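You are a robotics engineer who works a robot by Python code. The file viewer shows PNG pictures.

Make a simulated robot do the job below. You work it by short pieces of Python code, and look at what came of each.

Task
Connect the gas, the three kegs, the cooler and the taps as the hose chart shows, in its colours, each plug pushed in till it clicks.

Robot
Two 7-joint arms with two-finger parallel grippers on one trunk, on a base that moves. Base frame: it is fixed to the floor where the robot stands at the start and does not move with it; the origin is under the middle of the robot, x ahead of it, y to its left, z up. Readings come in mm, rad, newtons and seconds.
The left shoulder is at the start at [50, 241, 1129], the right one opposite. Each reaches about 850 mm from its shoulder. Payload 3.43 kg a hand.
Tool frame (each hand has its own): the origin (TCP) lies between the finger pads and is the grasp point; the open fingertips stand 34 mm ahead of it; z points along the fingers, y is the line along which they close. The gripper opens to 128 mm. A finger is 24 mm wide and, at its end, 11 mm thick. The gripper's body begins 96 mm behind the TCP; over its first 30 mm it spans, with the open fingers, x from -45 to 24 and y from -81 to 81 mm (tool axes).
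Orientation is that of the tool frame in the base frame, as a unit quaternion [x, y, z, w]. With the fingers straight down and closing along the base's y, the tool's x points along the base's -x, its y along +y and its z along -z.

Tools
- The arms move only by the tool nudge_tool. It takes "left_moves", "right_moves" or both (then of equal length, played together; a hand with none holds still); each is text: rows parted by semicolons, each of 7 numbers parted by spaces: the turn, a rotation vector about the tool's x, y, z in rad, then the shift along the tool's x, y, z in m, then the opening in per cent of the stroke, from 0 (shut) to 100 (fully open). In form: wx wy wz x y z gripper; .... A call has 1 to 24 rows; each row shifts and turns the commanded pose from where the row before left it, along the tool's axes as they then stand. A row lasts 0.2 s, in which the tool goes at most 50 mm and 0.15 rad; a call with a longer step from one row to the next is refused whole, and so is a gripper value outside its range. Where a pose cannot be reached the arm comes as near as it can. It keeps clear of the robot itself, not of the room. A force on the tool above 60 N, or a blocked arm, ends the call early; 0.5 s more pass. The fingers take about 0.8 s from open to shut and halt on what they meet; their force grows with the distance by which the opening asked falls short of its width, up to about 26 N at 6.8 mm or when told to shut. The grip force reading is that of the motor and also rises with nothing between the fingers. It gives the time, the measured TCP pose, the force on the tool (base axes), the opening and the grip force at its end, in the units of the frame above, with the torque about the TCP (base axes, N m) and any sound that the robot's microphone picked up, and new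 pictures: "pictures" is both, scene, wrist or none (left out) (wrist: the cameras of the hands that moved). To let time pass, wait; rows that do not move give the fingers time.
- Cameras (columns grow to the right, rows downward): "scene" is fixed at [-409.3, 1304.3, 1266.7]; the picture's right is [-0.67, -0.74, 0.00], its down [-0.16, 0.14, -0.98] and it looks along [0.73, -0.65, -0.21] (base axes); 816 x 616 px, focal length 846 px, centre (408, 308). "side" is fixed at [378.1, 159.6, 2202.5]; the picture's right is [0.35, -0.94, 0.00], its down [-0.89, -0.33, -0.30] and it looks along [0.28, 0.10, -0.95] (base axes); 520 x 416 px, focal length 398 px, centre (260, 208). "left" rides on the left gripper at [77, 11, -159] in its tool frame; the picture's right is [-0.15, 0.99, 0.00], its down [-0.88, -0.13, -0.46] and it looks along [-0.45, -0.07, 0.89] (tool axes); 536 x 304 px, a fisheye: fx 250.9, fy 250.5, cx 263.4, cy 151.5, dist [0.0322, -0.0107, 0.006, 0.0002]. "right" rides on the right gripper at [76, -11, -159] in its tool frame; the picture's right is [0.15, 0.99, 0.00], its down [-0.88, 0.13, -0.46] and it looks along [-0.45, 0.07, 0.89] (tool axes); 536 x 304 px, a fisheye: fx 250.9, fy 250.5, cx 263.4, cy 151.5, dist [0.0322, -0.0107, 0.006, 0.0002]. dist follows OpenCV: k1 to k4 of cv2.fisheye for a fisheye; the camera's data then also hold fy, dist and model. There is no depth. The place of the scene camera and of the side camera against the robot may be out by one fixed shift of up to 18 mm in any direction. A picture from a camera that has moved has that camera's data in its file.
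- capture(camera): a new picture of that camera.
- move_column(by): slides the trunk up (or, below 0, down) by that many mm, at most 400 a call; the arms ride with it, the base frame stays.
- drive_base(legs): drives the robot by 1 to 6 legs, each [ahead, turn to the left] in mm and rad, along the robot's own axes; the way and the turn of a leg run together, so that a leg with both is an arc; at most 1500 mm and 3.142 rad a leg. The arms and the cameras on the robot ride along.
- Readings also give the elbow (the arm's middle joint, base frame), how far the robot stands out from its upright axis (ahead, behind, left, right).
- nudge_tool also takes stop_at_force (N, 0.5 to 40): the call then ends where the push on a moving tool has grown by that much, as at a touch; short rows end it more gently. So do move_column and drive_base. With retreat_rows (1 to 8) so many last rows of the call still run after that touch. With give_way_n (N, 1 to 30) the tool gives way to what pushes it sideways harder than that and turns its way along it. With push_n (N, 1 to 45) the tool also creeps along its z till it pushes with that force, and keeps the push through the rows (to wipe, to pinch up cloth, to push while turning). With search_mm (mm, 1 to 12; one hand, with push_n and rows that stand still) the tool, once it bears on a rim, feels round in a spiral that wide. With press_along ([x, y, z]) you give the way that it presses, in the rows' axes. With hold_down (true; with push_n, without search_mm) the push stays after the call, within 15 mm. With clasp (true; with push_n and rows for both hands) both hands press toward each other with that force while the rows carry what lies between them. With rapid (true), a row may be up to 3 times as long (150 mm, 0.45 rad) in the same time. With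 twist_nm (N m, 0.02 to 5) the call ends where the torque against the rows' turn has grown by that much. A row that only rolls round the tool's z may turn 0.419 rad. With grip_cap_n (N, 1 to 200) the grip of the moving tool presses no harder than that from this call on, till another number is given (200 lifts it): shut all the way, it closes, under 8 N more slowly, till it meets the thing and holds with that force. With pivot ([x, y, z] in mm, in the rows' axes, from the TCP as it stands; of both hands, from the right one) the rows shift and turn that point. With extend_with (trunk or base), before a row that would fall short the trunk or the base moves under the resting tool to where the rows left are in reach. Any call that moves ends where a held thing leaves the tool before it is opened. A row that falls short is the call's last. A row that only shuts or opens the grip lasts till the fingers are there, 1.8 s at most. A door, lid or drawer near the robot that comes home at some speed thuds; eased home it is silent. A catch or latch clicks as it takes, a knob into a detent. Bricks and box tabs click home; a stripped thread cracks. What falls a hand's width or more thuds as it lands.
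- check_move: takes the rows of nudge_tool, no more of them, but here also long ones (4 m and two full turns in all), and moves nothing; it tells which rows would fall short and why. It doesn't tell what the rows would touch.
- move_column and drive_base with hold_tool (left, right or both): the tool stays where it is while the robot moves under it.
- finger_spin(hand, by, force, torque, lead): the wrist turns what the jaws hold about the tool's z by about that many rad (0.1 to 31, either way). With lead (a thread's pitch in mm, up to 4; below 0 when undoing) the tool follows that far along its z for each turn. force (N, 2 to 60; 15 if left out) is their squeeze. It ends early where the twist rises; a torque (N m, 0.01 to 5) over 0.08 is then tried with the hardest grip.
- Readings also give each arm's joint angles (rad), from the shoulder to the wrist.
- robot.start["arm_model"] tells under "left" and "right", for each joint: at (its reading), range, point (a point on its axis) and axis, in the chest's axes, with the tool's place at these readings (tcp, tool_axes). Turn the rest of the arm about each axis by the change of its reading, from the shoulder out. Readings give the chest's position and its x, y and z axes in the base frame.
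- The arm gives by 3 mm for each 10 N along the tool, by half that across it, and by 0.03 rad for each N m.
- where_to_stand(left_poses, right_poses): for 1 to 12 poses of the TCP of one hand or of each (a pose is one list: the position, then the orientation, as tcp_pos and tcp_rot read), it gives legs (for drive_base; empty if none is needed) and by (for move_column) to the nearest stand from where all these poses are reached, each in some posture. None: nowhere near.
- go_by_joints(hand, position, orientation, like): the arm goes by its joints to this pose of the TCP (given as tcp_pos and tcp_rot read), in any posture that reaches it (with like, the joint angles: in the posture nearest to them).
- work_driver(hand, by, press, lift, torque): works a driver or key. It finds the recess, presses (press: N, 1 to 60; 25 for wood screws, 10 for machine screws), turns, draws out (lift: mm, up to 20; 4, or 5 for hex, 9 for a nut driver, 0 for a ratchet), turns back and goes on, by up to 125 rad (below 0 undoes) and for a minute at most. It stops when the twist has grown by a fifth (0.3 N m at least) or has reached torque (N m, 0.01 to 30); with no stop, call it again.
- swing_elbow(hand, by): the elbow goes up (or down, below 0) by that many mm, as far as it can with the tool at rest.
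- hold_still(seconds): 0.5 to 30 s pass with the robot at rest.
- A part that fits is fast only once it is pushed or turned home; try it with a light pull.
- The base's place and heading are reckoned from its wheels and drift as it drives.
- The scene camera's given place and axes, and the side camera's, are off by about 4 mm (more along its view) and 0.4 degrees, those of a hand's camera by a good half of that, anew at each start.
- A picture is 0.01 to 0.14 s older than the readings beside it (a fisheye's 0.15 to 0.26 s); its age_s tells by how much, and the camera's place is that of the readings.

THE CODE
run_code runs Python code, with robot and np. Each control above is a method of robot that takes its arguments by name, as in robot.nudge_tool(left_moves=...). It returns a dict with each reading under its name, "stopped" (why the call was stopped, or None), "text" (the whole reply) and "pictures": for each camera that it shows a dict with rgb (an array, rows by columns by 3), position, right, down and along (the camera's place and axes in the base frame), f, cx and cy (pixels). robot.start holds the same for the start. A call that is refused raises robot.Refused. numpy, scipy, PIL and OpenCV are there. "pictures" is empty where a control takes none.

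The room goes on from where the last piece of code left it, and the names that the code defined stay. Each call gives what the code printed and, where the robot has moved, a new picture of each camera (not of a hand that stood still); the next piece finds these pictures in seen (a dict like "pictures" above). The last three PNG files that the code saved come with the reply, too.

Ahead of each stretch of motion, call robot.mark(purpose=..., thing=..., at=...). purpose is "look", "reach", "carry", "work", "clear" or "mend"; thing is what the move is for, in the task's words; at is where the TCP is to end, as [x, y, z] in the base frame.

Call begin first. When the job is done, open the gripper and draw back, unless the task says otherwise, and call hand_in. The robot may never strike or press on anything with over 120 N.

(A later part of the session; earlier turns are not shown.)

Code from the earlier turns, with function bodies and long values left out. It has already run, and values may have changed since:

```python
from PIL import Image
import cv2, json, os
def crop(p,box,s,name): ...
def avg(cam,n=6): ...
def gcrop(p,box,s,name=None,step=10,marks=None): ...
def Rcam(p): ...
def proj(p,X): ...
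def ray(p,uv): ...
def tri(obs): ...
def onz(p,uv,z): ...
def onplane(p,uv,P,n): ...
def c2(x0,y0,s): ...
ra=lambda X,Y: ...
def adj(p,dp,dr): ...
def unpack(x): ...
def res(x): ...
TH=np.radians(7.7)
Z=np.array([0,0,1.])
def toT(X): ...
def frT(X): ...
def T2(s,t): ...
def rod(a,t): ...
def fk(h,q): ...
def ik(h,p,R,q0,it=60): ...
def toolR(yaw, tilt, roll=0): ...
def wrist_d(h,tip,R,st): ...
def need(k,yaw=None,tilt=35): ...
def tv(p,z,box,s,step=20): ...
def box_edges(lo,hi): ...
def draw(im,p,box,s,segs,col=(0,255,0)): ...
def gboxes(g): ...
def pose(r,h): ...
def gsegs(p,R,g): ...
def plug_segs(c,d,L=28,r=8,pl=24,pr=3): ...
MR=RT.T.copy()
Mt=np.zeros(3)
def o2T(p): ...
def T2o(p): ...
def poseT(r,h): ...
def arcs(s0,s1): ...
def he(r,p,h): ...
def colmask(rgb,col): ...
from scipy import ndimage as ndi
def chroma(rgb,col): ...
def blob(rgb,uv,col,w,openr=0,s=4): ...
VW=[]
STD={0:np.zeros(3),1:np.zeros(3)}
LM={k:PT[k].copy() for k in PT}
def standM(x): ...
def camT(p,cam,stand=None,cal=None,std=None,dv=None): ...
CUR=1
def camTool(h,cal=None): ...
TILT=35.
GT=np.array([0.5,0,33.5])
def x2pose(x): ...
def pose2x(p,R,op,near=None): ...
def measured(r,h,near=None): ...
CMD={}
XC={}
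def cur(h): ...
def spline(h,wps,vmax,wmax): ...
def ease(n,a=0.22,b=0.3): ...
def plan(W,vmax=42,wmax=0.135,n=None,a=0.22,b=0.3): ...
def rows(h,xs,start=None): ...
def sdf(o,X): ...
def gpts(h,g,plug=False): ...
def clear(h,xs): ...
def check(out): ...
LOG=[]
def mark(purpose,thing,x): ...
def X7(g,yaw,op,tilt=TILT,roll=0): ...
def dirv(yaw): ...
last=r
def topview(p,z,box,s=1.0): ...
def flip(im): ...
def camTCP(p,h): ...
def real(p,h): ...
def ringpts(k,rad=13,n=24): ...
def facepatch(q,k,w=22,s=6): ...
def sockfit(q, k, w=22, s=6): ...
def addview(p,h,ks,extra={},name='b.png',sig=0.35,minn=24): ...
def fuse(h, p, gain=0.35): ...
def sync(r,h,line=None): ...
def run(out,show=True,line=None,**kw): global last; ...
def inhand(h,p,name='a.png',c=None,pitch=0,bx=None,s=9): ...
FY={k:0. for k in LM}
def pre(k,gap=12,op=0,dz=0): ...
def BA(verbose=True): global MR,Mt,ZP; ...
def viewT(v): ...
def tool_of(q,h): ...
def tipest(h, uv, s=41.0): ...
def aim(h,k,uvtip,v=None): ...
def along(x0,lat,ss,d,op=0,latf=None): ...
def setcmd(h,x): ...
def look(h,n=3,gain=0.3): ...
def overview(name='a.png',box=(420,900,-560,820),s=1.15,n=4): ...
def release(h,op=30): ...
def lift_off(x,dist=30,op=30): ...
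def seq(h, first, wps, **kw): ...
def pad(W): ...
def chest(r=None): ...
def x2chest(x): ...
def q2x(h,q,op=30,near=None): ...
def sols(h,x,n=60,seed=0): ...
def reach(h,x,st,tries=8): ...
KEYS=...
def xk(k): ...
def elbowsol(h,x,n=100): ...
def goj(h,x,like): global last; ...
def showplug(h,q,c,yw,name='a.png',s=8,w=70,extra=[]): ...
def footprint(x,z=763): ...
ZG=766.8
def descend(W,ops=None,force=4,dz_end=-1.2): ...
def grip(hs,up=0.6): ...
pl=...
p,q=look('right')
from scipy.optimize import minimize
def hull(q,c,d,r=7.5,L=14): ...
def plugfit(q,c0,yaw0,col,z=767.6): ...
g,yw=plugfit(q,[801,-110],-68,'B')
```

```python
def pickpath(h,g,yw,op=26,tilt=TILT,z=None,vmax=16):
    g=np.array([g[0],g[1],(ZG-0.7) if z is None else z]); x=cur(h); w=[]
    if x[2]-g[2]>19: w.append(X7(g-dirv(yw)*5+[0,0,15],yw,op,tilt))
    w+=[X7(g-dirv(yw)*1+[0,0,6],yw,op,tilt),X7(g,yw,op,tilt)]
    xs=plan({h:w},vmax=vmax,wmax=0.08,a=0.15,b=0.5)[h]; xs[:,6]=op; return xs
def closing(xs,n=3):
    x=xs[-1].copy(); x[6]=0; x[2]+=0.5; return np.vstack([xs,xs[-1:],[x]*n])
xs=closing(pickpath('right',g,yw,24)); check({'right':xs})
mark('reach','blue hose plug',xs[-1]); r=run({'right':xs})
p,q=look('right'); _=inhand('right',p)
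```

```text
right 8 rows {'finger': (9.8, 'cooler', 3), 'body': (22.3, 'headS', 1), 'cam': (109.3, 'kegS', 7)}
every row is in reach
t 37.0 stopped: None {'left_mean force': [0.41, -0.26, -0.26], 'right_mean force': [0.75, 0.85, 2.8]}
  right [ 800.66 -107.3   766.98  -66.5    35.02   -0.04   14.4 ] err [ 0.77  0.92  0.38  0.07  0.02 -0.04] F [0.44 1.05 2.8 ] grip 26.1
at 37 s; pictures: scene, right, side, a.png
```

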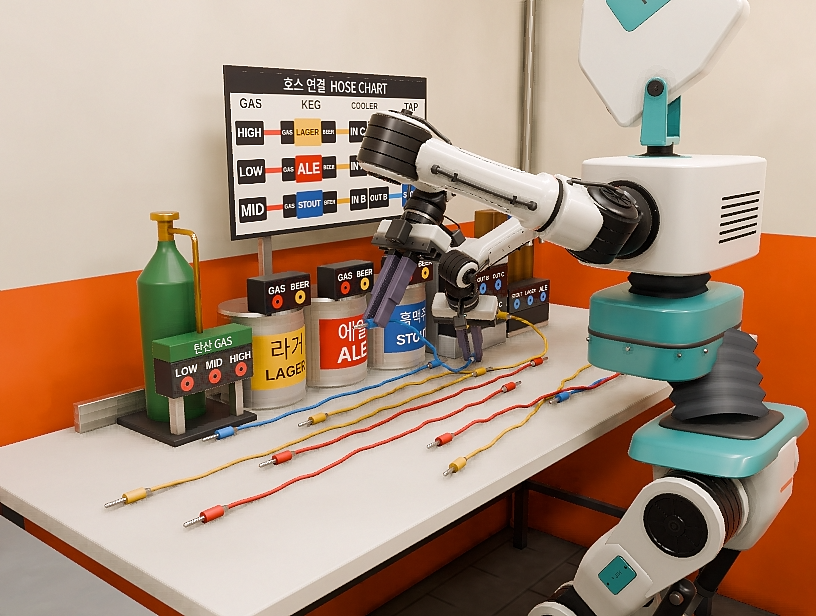

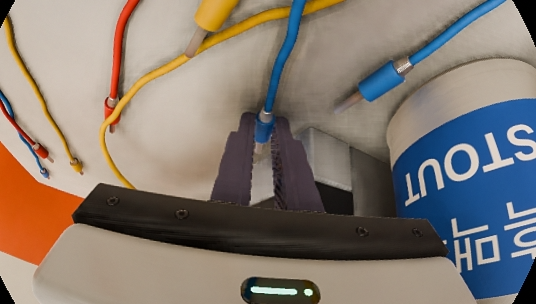

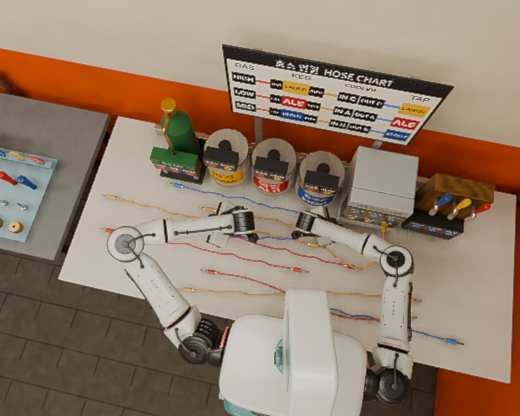

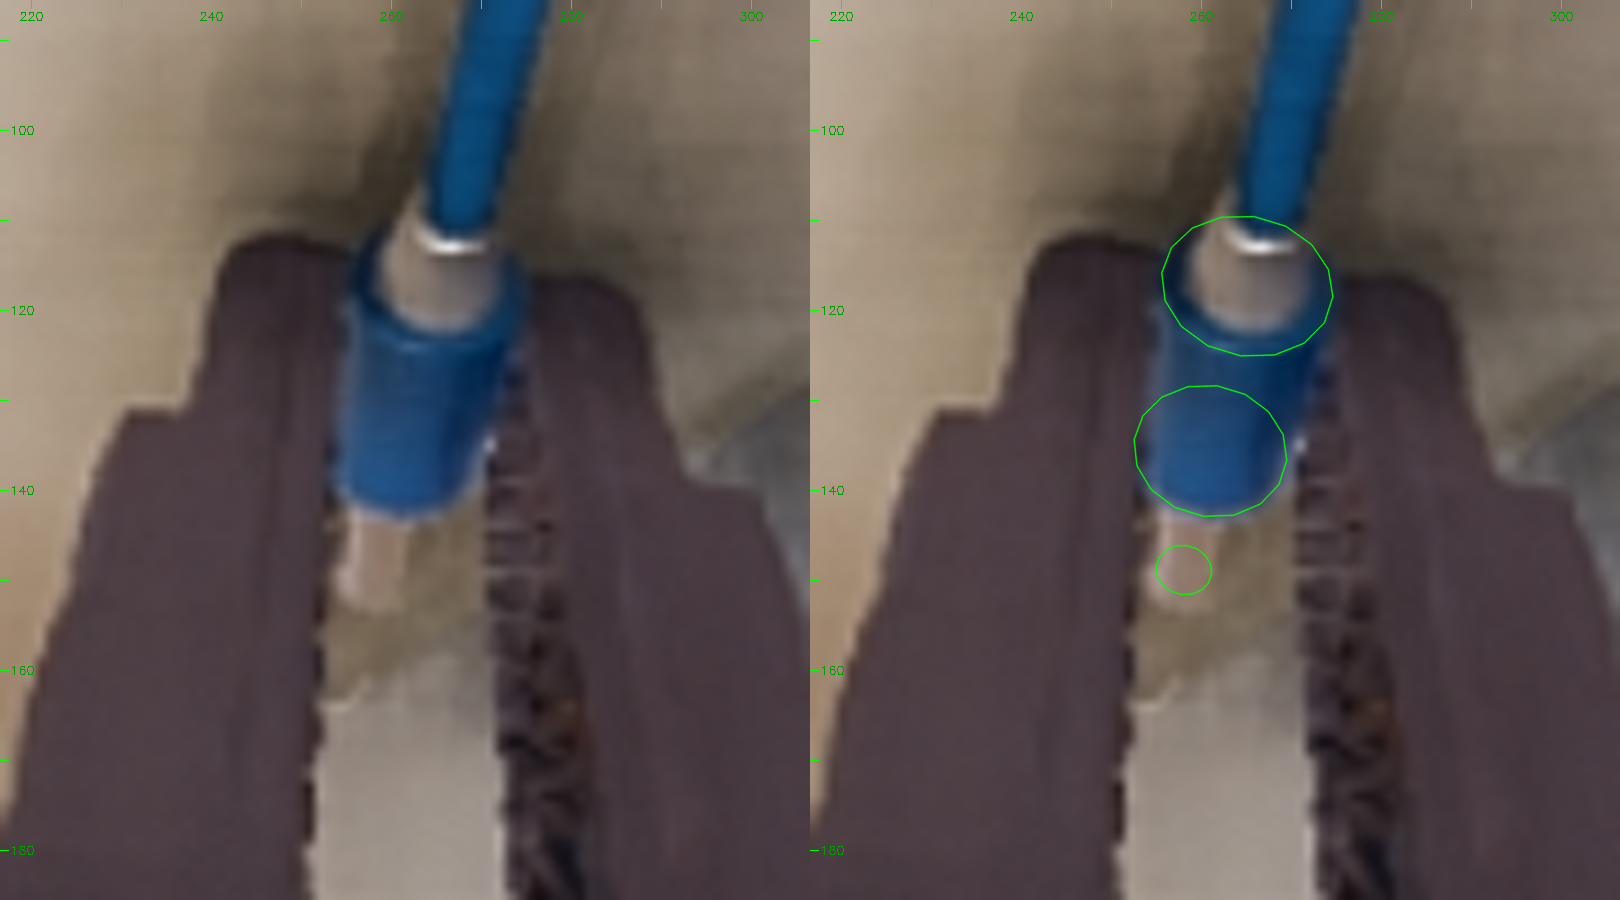

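```python
pl=plan({'left':[X7([665,335,958],80,0),X7([685,200,985],48,0),X7([700,60,985],18,0)],
         'right':[X7([785,-106,815],-62,0),X7([755,-160,915],-28,0),X7([745,-215,945],8,0)]},vmax=40); check(pl)
mark('carry','blue hose to cooler OUT C and the LAGER tap',pl['right'][-1]); r=run(pl)
print(r['left_joint angles'],r['right_joint angles'])
```

```text
left 14 rows {'finger': (143.9, 'headS', 13), 'body': (162.9, 'headA', 0), 'cam': (220.3, 'headA', 0)}
right 14 rows {'finger': (18.8, 'cooler', 0), 'body': (26.0, 'headS', 0), 'cam': (116.2, 'kegS', 0)}
every row is in reach
t 40.3 stopped: None {}
  left [700.2   59.3  984.68  18.17  34.73  -0.1   14.3 ] err [ 0.2  -0.7  -0.32  0.17 -0.27 -0.1 ] F [-0.96 -0.37 -0.1 ] grip 25.9
  right [ 746.45 -215.29  945.17    7.92   35.29    0.22   14.4 ] err [ 1.45 -0.29  0.17 -0.08  0.29  0.22] F [-0.37  0.25 -0.4 ] grip 25.5
[2.173, 0.202, -1.789, 2.1, 1.532, -1.545, 2.157] [2.026, 1.164, -1.915, 2.379, -1.953, 1.215, -1.972]
at 40 s; pictures: scene, right, left, side
```

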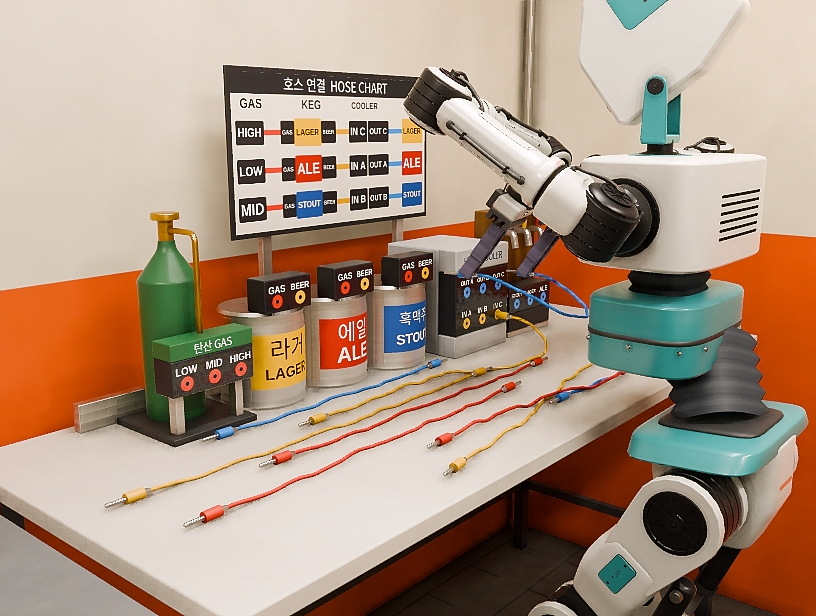

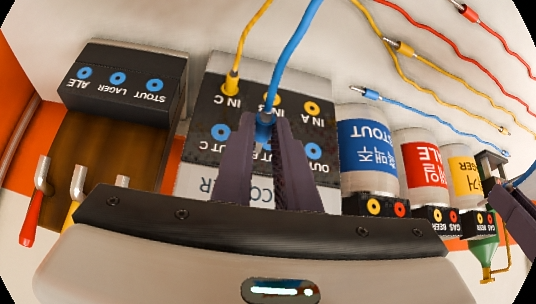

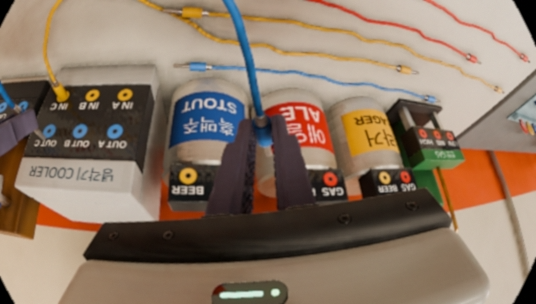

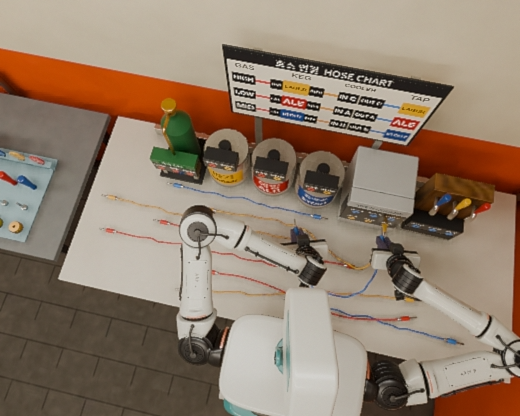

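```python
p,q=look('left'); addview(p,'left',['IA','IB','OA','OB','SB','AG','LB','LG','HIGH'],name='b.png')
p,q=look('right'); addview(p,'right',['IA','OA','OC','SB','SG','AB','AG','TA','TL','TS'],name='c.png')
BA()
for hd in (-14,-18,-22): print(hd,reach('left',pre('OC',-36),(280,12,hd,1129)),reach('left',pre('OC',14),(280,12,hd,1129)),reach('left',pre('IB',14),(280,12,hd,1129)),reach('right',pre('TL',-36),(280,12,hd,1129)))
def drive(legs,purpose,thing,h='right',**kw):
    global last,CUR,MR,Mt
    cp0=np.array(last['robot x, y, heading']); X=np.array([cp0[0],cp0[1]]); hd=cp0[2]
    for L,t in legs:
        X=X+L*np.sinc(t/2/np.pi)*np.array([np.cos(hd+t/2),np.sin(hd+t/2)]); hd+=t
    Rz=rod(Z,hd-cp0[2]); e=Rz@(CMD[h][0]-[cp0[0],cp0[1],0])+[X[0],X[1],0]
    robot.mark(purpose=purpose,thing=thing,at=[float(v) for v in np.round(e,1)])
    r=robot.drive_base(legs=legs,**kw); last=r; LOG.append(r)
    n=max(STD)+1; STD[n]=STD[CUR].copy(); CUR=n
    for hh in ('left','right'):
        XC[hh][3]+=np.degrees(hd-cp0[2]); sync(r,hh); print(hh,XC[hh],r[hh+'_finger_gap'])
    print(r['time_s'],r['stopped'],r['robot x, y, heading'],r.get('heard'),o2T(r['chest position']),np.degrees(r['robot x, y, heading'][2]-TH)); return r
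r=drive([[0,float(np.radians(-18))]],'carry','blue hose to cooler OUT C and the LAGER tap')
```

```text
IA (array([0.72, 0.75]), np.float64(12.66), 41)
  IB (array([0.93, 0.81]), np.float64(12.81), 38)
  OA (array([0.85, 1.14]), np.float64(12.38), 53)
  OB (array([0.73, 0.49]), np.float64(13.04), 45)
  SB (array([-0.14,  1.35]), np.float64(12.61), 53)
  AG (array([-1.95,  2.05]), np.float64(12.94), 51)
  LB (array([-2.51,  1.62]), np.float64(13.29), 18)
  LG (array([-4.85,  2.71]), np.float64(13.12), 26)
  HIGH (array([-6.68,  3.78]), np.float64(12.16), 19)
  IA (array([0.95, 0.85]), np.float64(12.13), 47)
  OA (array([1.05, 0.79]), np.float64(12.21), 63)
  OC (array([0.89, 0.94]), np.float64(11.81), 50)
  SB (array([0.69, 0.6 ]), np.float64(12.61), 53)
  SG (array([0.71, 0.74]), np.float64(12.65), 37)
  AB (array([1.35, 0.81]), np.float64(12.85), 37)
  AG (array([0.  , 0.57]), np.float64(13.54), 29)
  TA (array([2.05, 1.53]), np.float64(12.1), 40)
  TL (array([1.73, 1.38]), np.float64(11.9), 54)
  TS (array([1.56, 1.12]), np.float64(12.09), 55)
cost 52.3 n 506 ZP 768.09 dv [-0.27 -0.5  -0.26  0.03  0.51 -1.15]
left [ 1.07 -0.56 -1.22 -2.27  0.39 -4.1 ]
right [-0.61  0.26 -0.23 -2.35  3.51  0.87]
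{0: array([0., 0., 0.]), 1: array([-2.57, -1.41, -0.06])}
-14 [ 1.61 -0.32 -1.66  0.95  1.05 -1.49  1.56] [ 1.63 -0.32 -1.65  1.13  1.05 -1.58  1.71] [ 1.51 -0.12 -1.74  1.42  0.94 -1.55  1.85] [ 1.54  0.91 -1.75  1.58 -1.93  0.83 -2.54]
-18 [ 1.62 -0.21 -1.66  1.07  1.05 -1.53  1.62] [ 1.63 -0.22 -1.66  1.22  1.06 -1.61  1.76] [ 1.51 -0.03 -1.75  1.49  0.94 -1.58  1.9 ] [ 1.53  0.8  -1.73  1.5  -1.9   0.83 -2.58]
-22 [ 1.63 -0.11 -1.67  1.17  1.05 -1.56  1.68] [ 1.63 -0.13 -1.66  1.31  1.06 -1.65  1.82] [ 1.52  0.05 -1.75  1.57  0.94 -1.61  1.95] [ 1.52  0.68 -1.71  1.41 -1.87  0.83 -2.63]
left [703.16  10.73 984.61  11.51  34.86  -0.11   0.  ] 14.3
right [ 714.77 -269.24  944.61    0.96   35.17    0.14    0.  ] 14.4
44.0 stopped in leg 1: the robot was blocked (the scanner: something stands in the base's way); the commanded pose is now the measured one [274.6, 50.8, 0.016] None [ 278.72   10.91 1128.1 ] -6.783267527790683
at 44 s; pictures: scene, right, left, side
```

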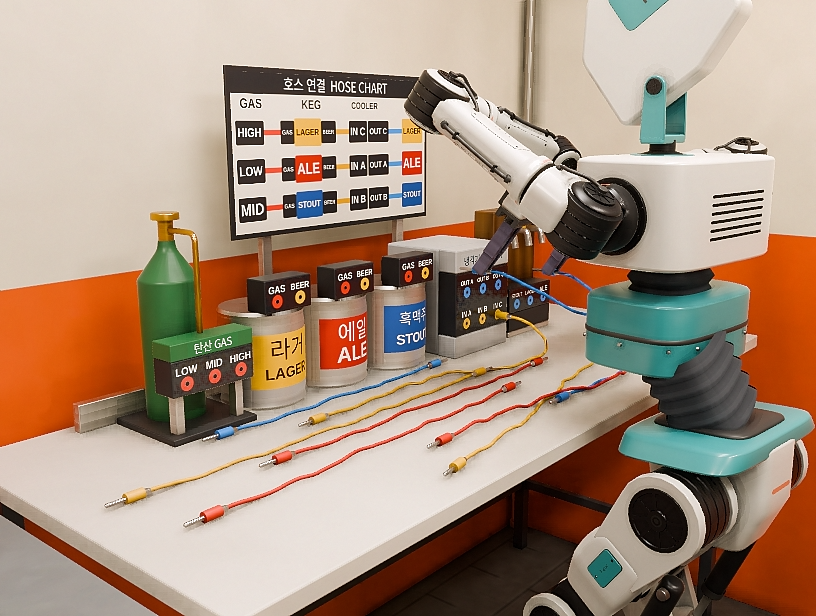

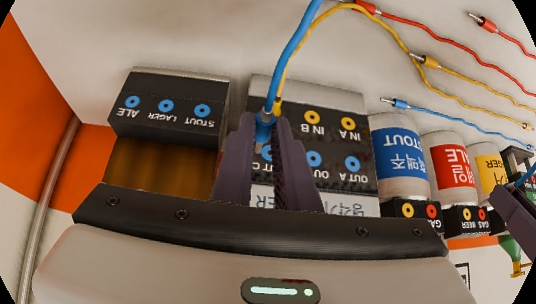

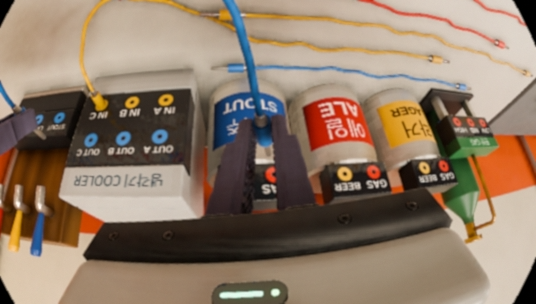

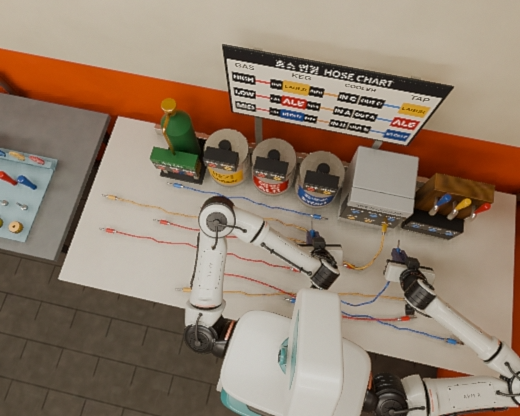

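```python
print(r['text'])
for st in [(279,11,-6.8,1129),(245,17,-18,1129),(232,20,-22,1129),(225,22,-25,1129),(215,25,-28,1129),(245,17,18,1129),(232,20,22,1129)]:
    print(st)
    for h in ('left','right'): print('  ',h,' '.join(k for k in KEYS if reach(h,xk(k),st) is not None))
    print('  ',reach('left',pre('OC',-36),st),reach('right',pre('TL',-36),st))
c_=camT(avg('scene',3),'scene'); _=gcrop(c_,(480,260,816,616),3,'a.png')
im=np.array(Image.open('a.png')); bx=(480,260,816,616)
draw(im,c_,bx,3,[(np.array([401,-300,760.]),np.array([401,400,760.])),(np.array([401,170,760.]),np.array([401,170,400.])),(np.array([401,170,760.]),np.array([280,170,760.]))]); Image.fromarray(im).save('a.png')
```

```text
time_s: 44.0
left_tcp_pos: [679.9, 99.7, 1011.8]
left_tcp_rot: [-0.159, 0.941, 0.049, 0.296]
left_ft_force: [0.2, 0.4, -0.1]
left_ft_torque: [0.0, -0.06, -0.03]
left_finger_gap: 14.3
left_grasp_force: 25.8
left_joint angles: [2.173, 0.202, -1.789, 2.1, 1.532, -1.545, 2.159]
left_elbow: [578.4, 339.4, 1300.5]
right_tcp_pos: [728.8, -171.1, 972.9]
right_tcp_rot: [-0.072, 0.95, 0.024, 0.301]
right_ft_force: [0.1, 0.4, -0.6]
right_ft_torque: [-0.03, 0.04, -0.02]
right_finger_gap: 14.4
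right_grasp_force: 26.5
right_joint angles: [2.025, 1.162, -1.915, 2.379, -1.953, 1.215, -1.97]
right_elbow: [468.2, -466.9, 1183.5]
trunk travel left (down, up): [-300.0, 102.0]
robot x, y, heading: [274.6, 50.8, 0.016]
stands out: [477.0, 280.0, 348.0, 580.0]
chest position: [277.1, 49.9, 1128.1]
chest axes: [[0.9998, 0.0201, 0.0], [-0.0201, 0.9998, 0.0], [0.0, 0.0, 1.0]]
stops so far: 1
stopped in leg 1: the robot was blocked (the scanner: something stands in the base's way); the commanded pose is now the measured one
(279, 11, -6.8, 1129)
   left B1R B2L Y1L Y2L Y2R R1L R1R R2L R2R R3L B3L LOW MID HIGH LG LB AG AB SG SB OA OB IA IB
   right R1R R3R Y3R B3L B3R SG SB OA OB OC IA IB IC TS TL TA
   None [ 1.57  1.13 -1.79  1.71 -1.97  0.84 -2.47]
(245, 17, -18, 1129)
   left B1R B2L Y1L Y2L Y2R R1L R1R R2L R2R R3L R3R Y3R B3L LOW MID HIGH LG LB AG AB SG SB OA OB OC IA IB IC
   right R1R R3R Y3R B3L B3R SG SB OA OB OC IA IB IC TS TL TA
   [ 1.61 -0.25 -1.66  0.89  1.05 -1.46  1.5 ] [ 1.51  0.69 -1.7   1.31 -1.83  0.83 -2.69]
(232, 20, -22, 1129)
   left B1R B2L Y1L Y2L Y2R R1L R1R R2L R2R R3R Y3R B3L LOW MID HIGH LG LB AG AB SG SB OA OB OC IA IB IC
   right R1R R3R Y3R B3L B3R SB OA OB OC IA IB IC TS TL TA
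   [ 1.61 -0.15 -1.66  0.94  1.05 -1.47  1.52] [ 1.49  0.52 -1.67  1.12 -1.76  0.83 -2.81]
(225, 22, -25, 1129)
   left B1R B2L Y1L Y2L Y2R R1L R1R R2L R2R R3R Y3R B3L LOW MID HIGH LG LB AG AB SG SB OA OB OC IA IB IC
   right R3R Y3R B3L B3R OA OB OC IA IB IC TS TL TA
   [ 1.61 -0.08 -1.67  0.99  1.05 -1.48  1.55] [ 1.48  0.39 -1.64  0.97 -1.71  0.84 -2.91]
(215, 25, -28, 1129)
   left B1R B2L Y1L Y2L Y2R R1L R1R R2L R2R R3R Y3R B3L LOW MID HIGH LG LB AG AB SG SB OA OB OC IA IB IC
   right R3R Y3R B3L B3R OA OB OC IA IB IC TS TL TA
   [ 1.62 -0.   -1.67  1.02  1.05 -1.49  1.56] [ 1.11  0.02 -0.46  0.76 -2.61  1.2   2.97]
(245, 17, 18, 1129)
   left B1R B2L Y1L Y2R R1L R1R R2L R2R R3L Y3L LOW MID HIGH LG LB AG AB SG
   right B1R B2L Y1L Y2R R1R R2R R3L Y3L Y3R B3R AG AB SG SB OA OB OC IA IB IC TS TL TA
   None [ 1.68  1.81 -1.89  1.89 -1.98  0.84 -2.57]
(232, 20, 22, 1129)
   left Y2R R1L R2L R2R R3L Y3L MID HIGH LG LB AG AB SG
   right B1R B2L Y1L Y2R R1R R2R R3L Y3L Y3R B3R AG AB SG SB OA OB OC IA IB IC TS TL TA
   None [ 1.71  1.9  -1.89  1.86 -1.96  0.85 -2.63]
at 44 s; pictures: a.png
```

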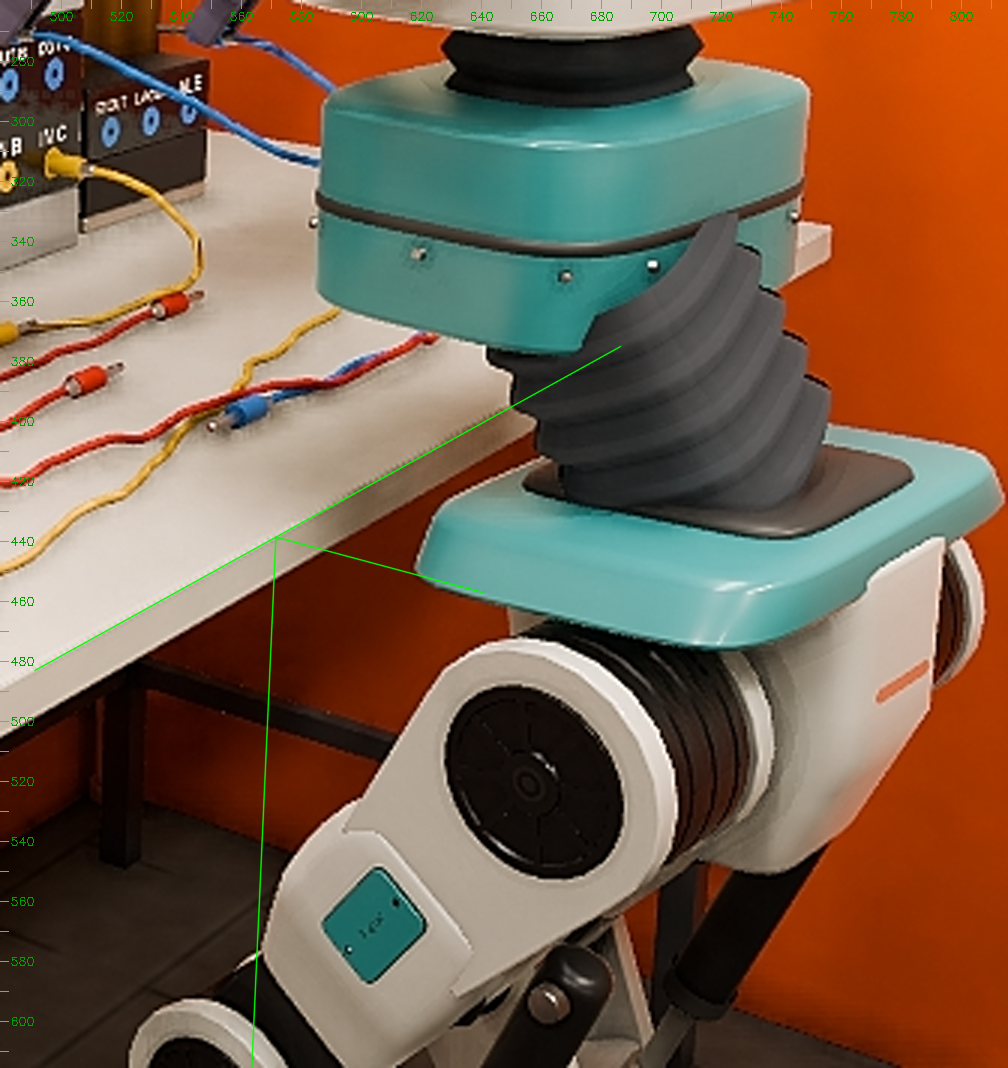

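```python
def drive(legs,purpose,thing,h='right',**kw):
    global last,CUR,MR,Mt
    cp0=np.array(last['robot x, y, heading']); X=np.array([cp0[0],cp0[1]]); hd=cp0[2]
    for L,t in legs:
        X=X+L*np.sinc(t/2/np.pi)*np.array([np.cos(hd+t/2),np.sin(hd+t/2)]); hd+=t
    Rz=rod(Z,hd-cp0[2]); e=Rz@(CMD[h][0]-[cp0[0],cp0[1],0])+[X[0],X[1],0]
    if kw.get('hold_tool') in ('both',h): e=CMD[h][0]
    robot.mark(purpose=purpose,thing=thing,at=[float(v) for v in np.round(e,1)])
    r=robot.drive_base(legs=legs,**kw); last=r; LOG.append(r)
    n=max(STD)+1; STD[n]=STD[CUR].copy(); CUR=n
    for hh in ('left','right'):
        sync(r,hh); print(hh,XC[hh],r[hh+'_finger_gap'],r[hh+'_joint angles'])
    print(r['time_s'],r['stopped'],r.get('heard'),o2T(r['chest position']),np.degrees(r['robot x, y, heading'][2]-TH)); return r
r=drive([[-35,-0.05],[-15,-0.185]],'carry','blue hose to cooler OUT C and the LAGER tap',hold_tool='both')
```

```text
left [703.37  12.61 984.84  11.81  34.75  -0.01   0.  ] 14.3 [2.18, 0.457, -1.895, 2.155, 1.503, -1.592, 2.164]
right [ 716.38 -266.67  945.12    0.97   35.14    0.01    0.  ] 14.4 [1.908, 0.712, -1.855, 1.969, -1.876, 1.045, -2.122]
47.4 None None [ 230.03   18.71 1129.8 ] -19.732113697747288
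at 48 s; pictures: scene, side
```

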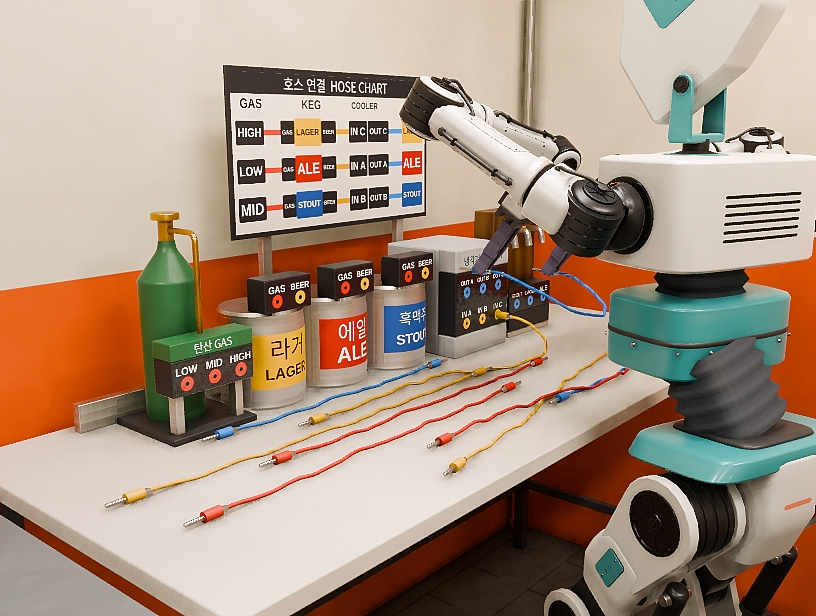

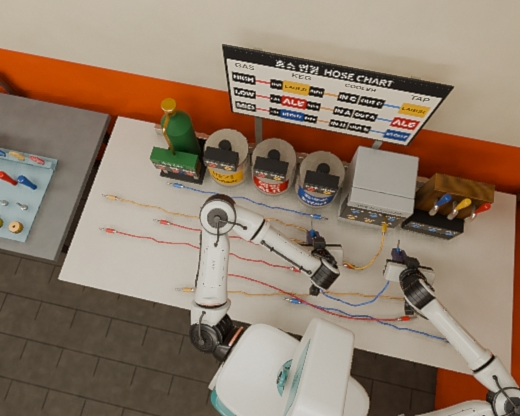

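```python
p,q=look('left'); addview(p,'left',['IA','IB','OA','OB','OC','AB','AG','LB','LG'],name='b.png',sig=0.45)
p,q=look('right'); addview(p,'right',['IA','IB','OA','SB','SG','TA','TL','TS'],name='c.png')
BA()
def handgap(pl):
    n=len(next(iter(pl.values()))); best=1e9
    for i in range(n):
        pts=[]
        for h in ('left','right'):
            x=pl[h][i] if h in pl else cur(h); p_,R=x2pose(x); pts.append(p_+np.vstack(list(gpts(h,x[6],True).values()))@R.T)
        best=min(best,np.linalg.norm(pts[0][:,None]-pts[1][None],axis=2).min())
    return round(best,1)
pl=plan({'left':[X7([735,-130,950],5,0),X7([762,-232,910],0,0),pre('OC',14)],'right':[X7([745,-345,900],0,0),X7([776,-402,846],-1.3,0),pre('TL',14)]},vmax=36); check(pl); print(handgap(pl))
```

```text
IA (array([4.34, 1.2 ]), np.float64(12.44), 40)
  IB (array([4.47, 1.57]), np.float64(12.85), 45)
  OA (array([4.26, 1.  ]), np.float64(12.38), 53)
  OB (array([4.73, 1.32]), np.float64(12.48), 50)
  OC (array([5.06, 1.33]), np.float64(12.46), 40)
  AB (array([ 3.4 , -0.11]), np.float64(13.13), 31)
  AG (array([3.22, 0.51]), np.float64(13.17), 41)
  LB None
  LG (array([ 4.72, -0.42]), np.float64(13.78), 23)
  IA (array([2.05, 2.1 ]), np.float64(12.35), 50)
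  IB (array([2.47, 2.12]), np.float64(12.65), 56)
  OA (array([2.54, 1.32]), np.float64(12.11), 64)
  SB (array([2.43, 1.03]), np.float64(12.66), 46)
  SG (array([2.22, 1.01]), np.float64(13.01), 36)
  TA (array([4.69, 2.83]), np.float64(11.99), 44)
  TL (array([4.16, 2.43]), np.float64(12.1), 47)
  TS (array([3.78, 2.63]), np.float64(12.01), 51)
cost 53.4 n 554 ZP 768.1 dv [ 0.02  0.1  -0.4   0.18  0.53  0.07]
left [ 1.06 -0.56 -1.27 -2.32  0.42 -4.17]
right [-0.6   0.29 -0.23 -2.2   3.54  0.85]
{0: array([0., 0., 0.]), 1: array([-2.52, -1.34, -0.06]), 2: array([-0., -0.,  0.]), 3: array([-3.61, -2.75, -3.53])}
left 9 rows {'finger': (46.8, 'cooler', 8), 'body': (114.4, 'cooler', 8), 'cam': (208.6, 'cooler', 8)}
right 9 rows {'finger': (42.4, 'tapbox', 8), 'body': (99.3, 'taps', 8), 'cam': (201.9, 'taps', 8)}
every row is in reach
31.2
at 48 s; pictures: scene, side
```

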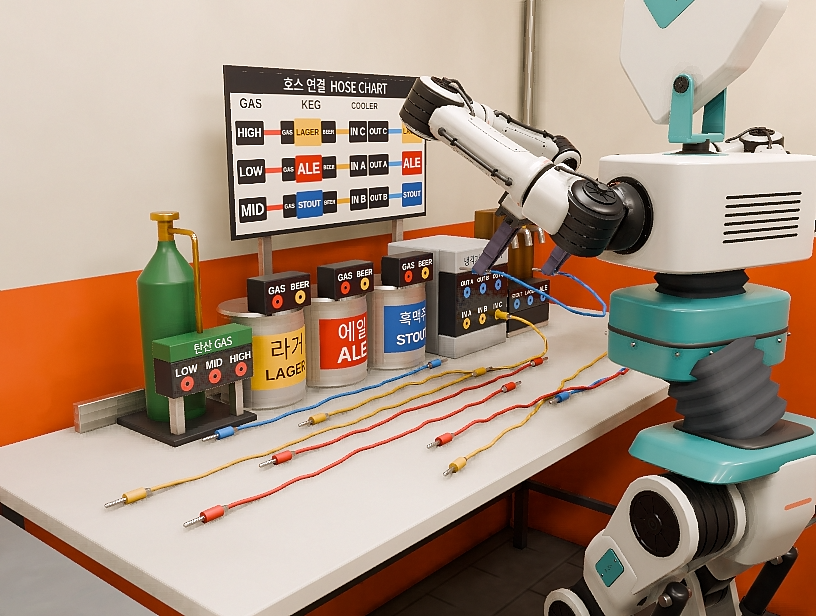

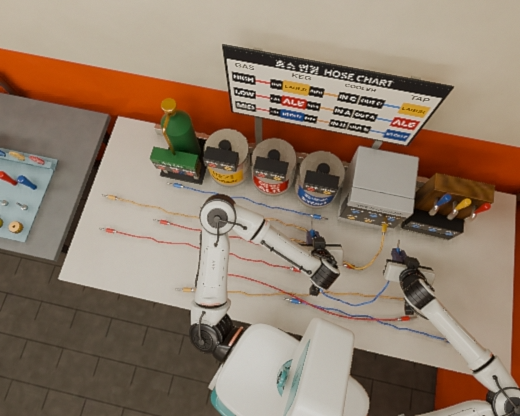

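```python
mark('carry','blue hose to cooler OUT C and the LAGER tap',pl['right'][-1]); r=run(pl)
PV={}
def prelook(h,ks,name=None):
    p,q=look(h); addview(p,h,ks,name=name,sig=0.25); PV[h]=VW[-1]
    ct_=camTool(h); ct_['rgb']=p['rgb']; d=toolR(0,TILT).T@np.array([1.,0,0]); c=proj(ct_,GT+d*41)[0]; ci=c.astype(int)
    bx=(ci[0]-22,ci[1]-45,ci[0]+22,ci[1]+25); im=gcrop(ct_,bx,14,step=5)
    im=np.clip((im/255.)**0.75*255,0,255).astype(np.uint8); im2=im.copy()
    cv2.circle(im2,tuple(((c-bx[:2]+0.5)*14).astype(int).tolist()),int(3.1*14),(0,255,0),1); print(h,'nominal tip',c,'box',bx)
    e1=np.array([0,1.,0]); e2=np.cross(d,e1); S=[]
    for s_ in (14,-14):
        pts=[GT+d*s_+7.5*(np.cos(t)*e1+np.sin(t)*e2) for t in np.linspace(0,2*np.pi,17)]; S+=list(zip(pts[:-1],pts[1:]))
    draw(im2,ct_,bx,14,S)
    return im2
ims=[prelook('left',['OA','OB','OC','IA','IB','TS'],'b.png'),prelook('right',['TS','TL','TA','IA','IB'],'c.png')]
Image.fromarray(np.hstack(ims)).save('a.png'); BA()
```

```text
t 50.1 stopped: None {'stops so far': 1}
  left [ 776.41 -249.81  903.45   -0.25   35.23   -0.14   14.3 ] err [-1.26 -2.47  0.28 -0.25  0.23 -0.14] F [-0.58  0.89  0.  ] grip 26.2
  right [ 793.28 -409.95  838.27   -1.3    34.98   -0.04   14.4 ] err [ 0.61  0.3  -0.1  -0.   -0.02 -0.04] F [ 0.04 -0.41 -0.5 ] grip 26.4
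  OA (array([-0.01,  0.49]), np.float64(12.46), 66)
  OB (array([-0.21,  0.48]), np.float64(12.47), 68)
  OC (array([0.55, 0.5 ]), np.float64(12.76), 32)
  IA (array([-0.08,  0.18]), np.float64(12.57), 60)
  IB (array([-0.09,  0.21]), np.float64(12.58), 63)
  TS (array([-0.02,  0.64]), np.float64(12.6), 53)
left nominal tip [267.97 151.21] box (np.int64(245), np.int64(106), np.int64(289), np.int64(176))
  TS (array([0.7 , 1.03]), np.float64(11.87), 40)
  TL (array([0.51, 0.79]), np.float64(11.89), 36)
  TA (array([0.33, 0.72]), np.float64(12.07), 71)
  IA (array([0.65, 0.93]), np.float64(12.56), 46)
  IB (array([0.64, 1.05]), np.float64(12.46), 61)
right nominal tip [257.75 149.74] box (np.int64(235), np.int64(104), np.int64(279), np.int64(174))
cost 56.5 n 588 ZP 768.19 dv [ 0.08 -0.24 -0.63 -0.55  0.44 -0.02]
left [ 1.02 -0.6  -1.3  -2.45  0.55 -4.03]
right [-0.56  0.29 -0.21 -2.18  3.38  0.63]
{0: array([0., 0., 0.]), 1: array([-2.54, -1.26, -0.08]), 2: array([-0.,  0.,  0.]), 3: array([-3.67, -3.06, -3.14])}
at 50 s; pictures: scene, right, left, side, b.png, c.png, a.png
```

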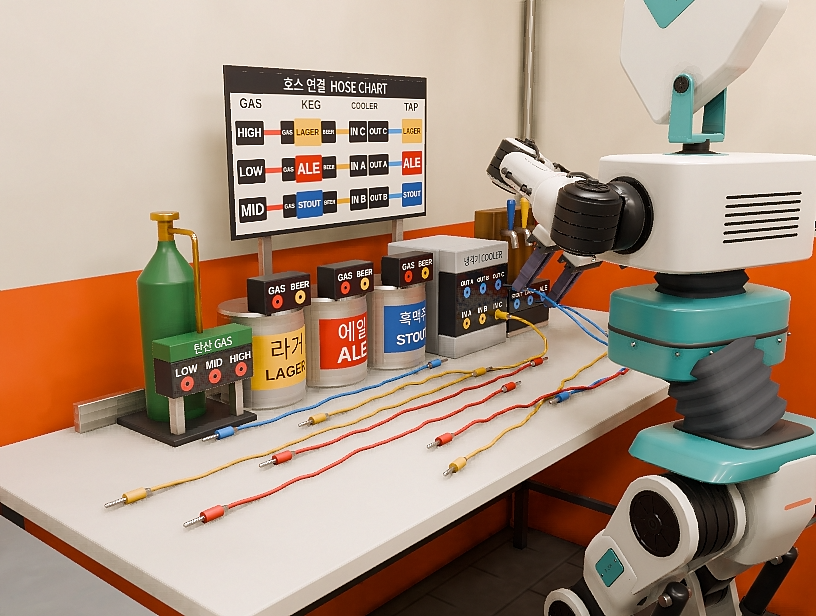

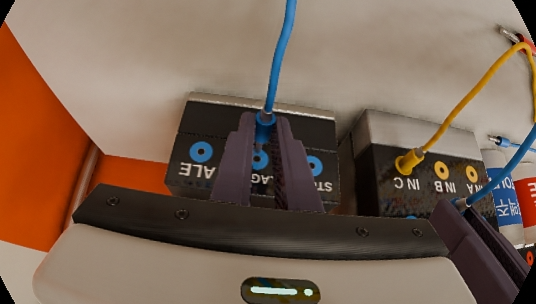

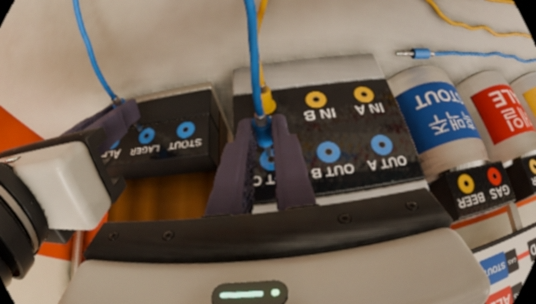

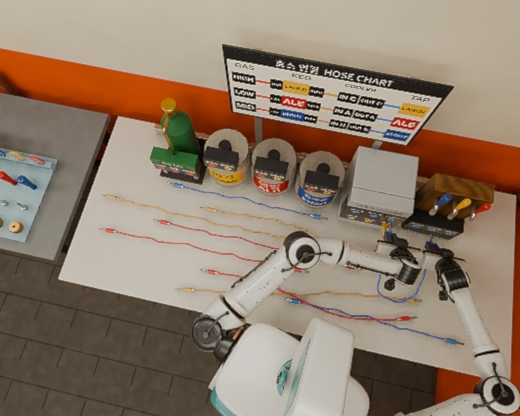

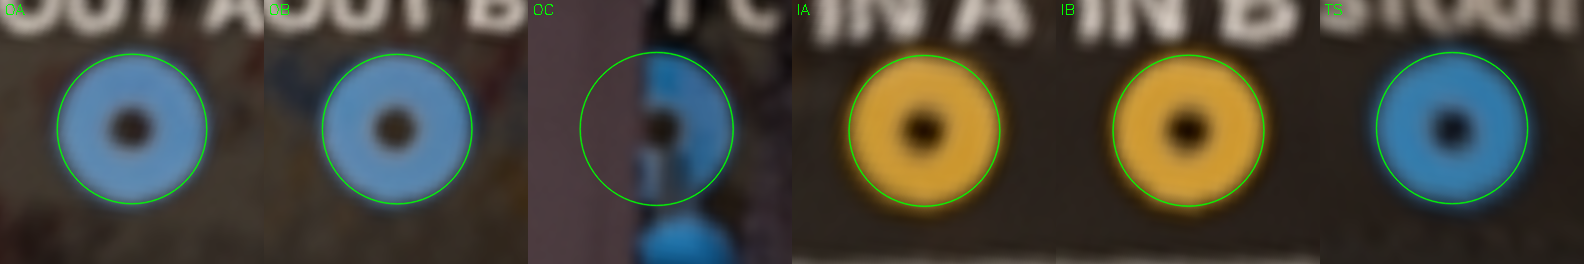

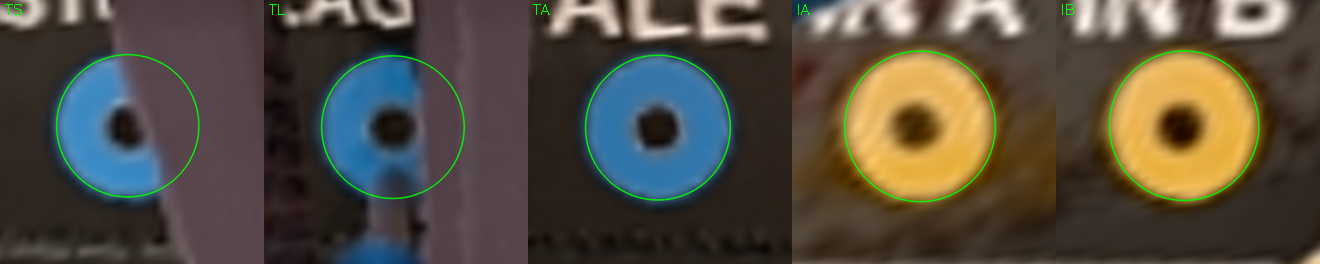

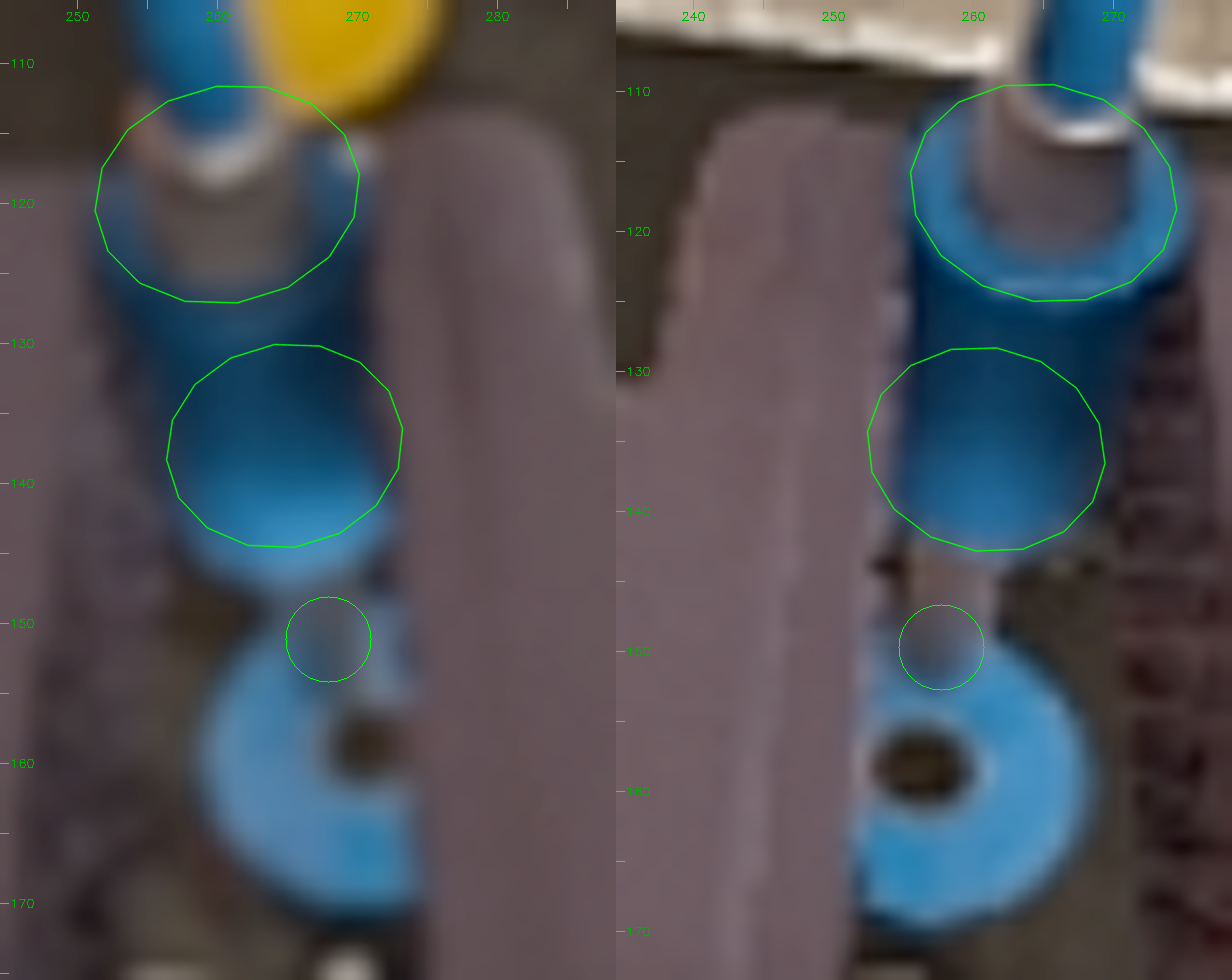

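```python
def aim(h,k,uvtip,s=41.):
    v=PV[h]; q=viewT(v); tp,tR=tool_of(q,h); tt=tipest(h,uvtip,s); tipT=tp+tR@tt
    d=dirv(FY[k]); e=LM[k]-tipT; gap=e@d-3; lat=e-d*(e@d)
    print(h,k,'tip (ahead,left,up)',toolR(0,TILT)@(tt-GT),'gap %.1f'%gap,'fix',lat,'socket px',proj(q,LM[k])[0])
    return gap,lat
INS={}
def insert(h,k,gap,lat,thing,over=6.0):
    # ease the pin in (halting at a miss), then press home
    x0=cur(h); d=dirv(FY[k]); INS[h]=(x0,lat,gap,d)
    ss=list(np.linspace(0,gap-3,4)[1:])+[gap+1,gap+5,gap+9]
    xs=along(x0,lat,ss,d,latf=[0.5,0.9]); mark('work',thing,along(x0,lat,[gap+30],d)[0])
    r=run({h:xs},stop_at_force=7,line=d)
    if r['stopped']: return r
    F=MR@np.array(r[h+'_ft_force'])
    if np.linalg.norm(F)>7.5: print('high force'); return r
    xs=along(x0,lat,gap+np.array([14,19,24,28,31,33.5,30+over,30+over]),d)
    return run({h:xs},stop_at_force=20,line=d)
def tug(hs,thing,back=3.3):
    out={}
    for h in hs:
        x0,lat,gap,d=INS[h]; out[h]=along(x0,lat,gap+np.array([31,28.5,30-back,30-back,30-back]),d)
    mark('work',thing,out[hs[0]][-1]); return run(out)
gL,lL=aim('left','OC',(268.3,154.2)); gR,lR=aim('right','TL',(257.6,150.6))
r=insert('right','TL',gR,lR,'blue hose plug into the LAGER tap')
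p,q=look('right',gain=0); _=inhand('right',p)
```

```text
left OC tip (ahead,left,up) [41.    0.01  3.29] gap 14.6 fix [ 0.    1.32 -3.26] socket px [271.05 158.81]
right TL tip (ahead,left,up) [41.   -0.06  0.95] gap 14.2 fix [0.01 0.58 0.16] socket px [256.43 158.54]
t 51.7 stopped: None {'stops so far': 1}
  right [ 815.77 -410.3   837.53   -1.32   35.19   -0.16   14.4 ] err [-0.    0.01 -0.88 -0.02  0.19 -0.14] F [-1.43 -0.11  2.3 ] grip 26.1
t 53.5 stopped: None {'heard': 'snap', 'stops so far': 1}
  right [ 836.2  -410.71  838.39   -1.45   34.14   -0.17   14.4 ] err [-6.56  0.2  -0.03 -0.16 -0.86 -0.15] F [-14.95   0.66   5.8 ] grip 26.1
at 54 s; pictures: scene, right, side, a.png
```

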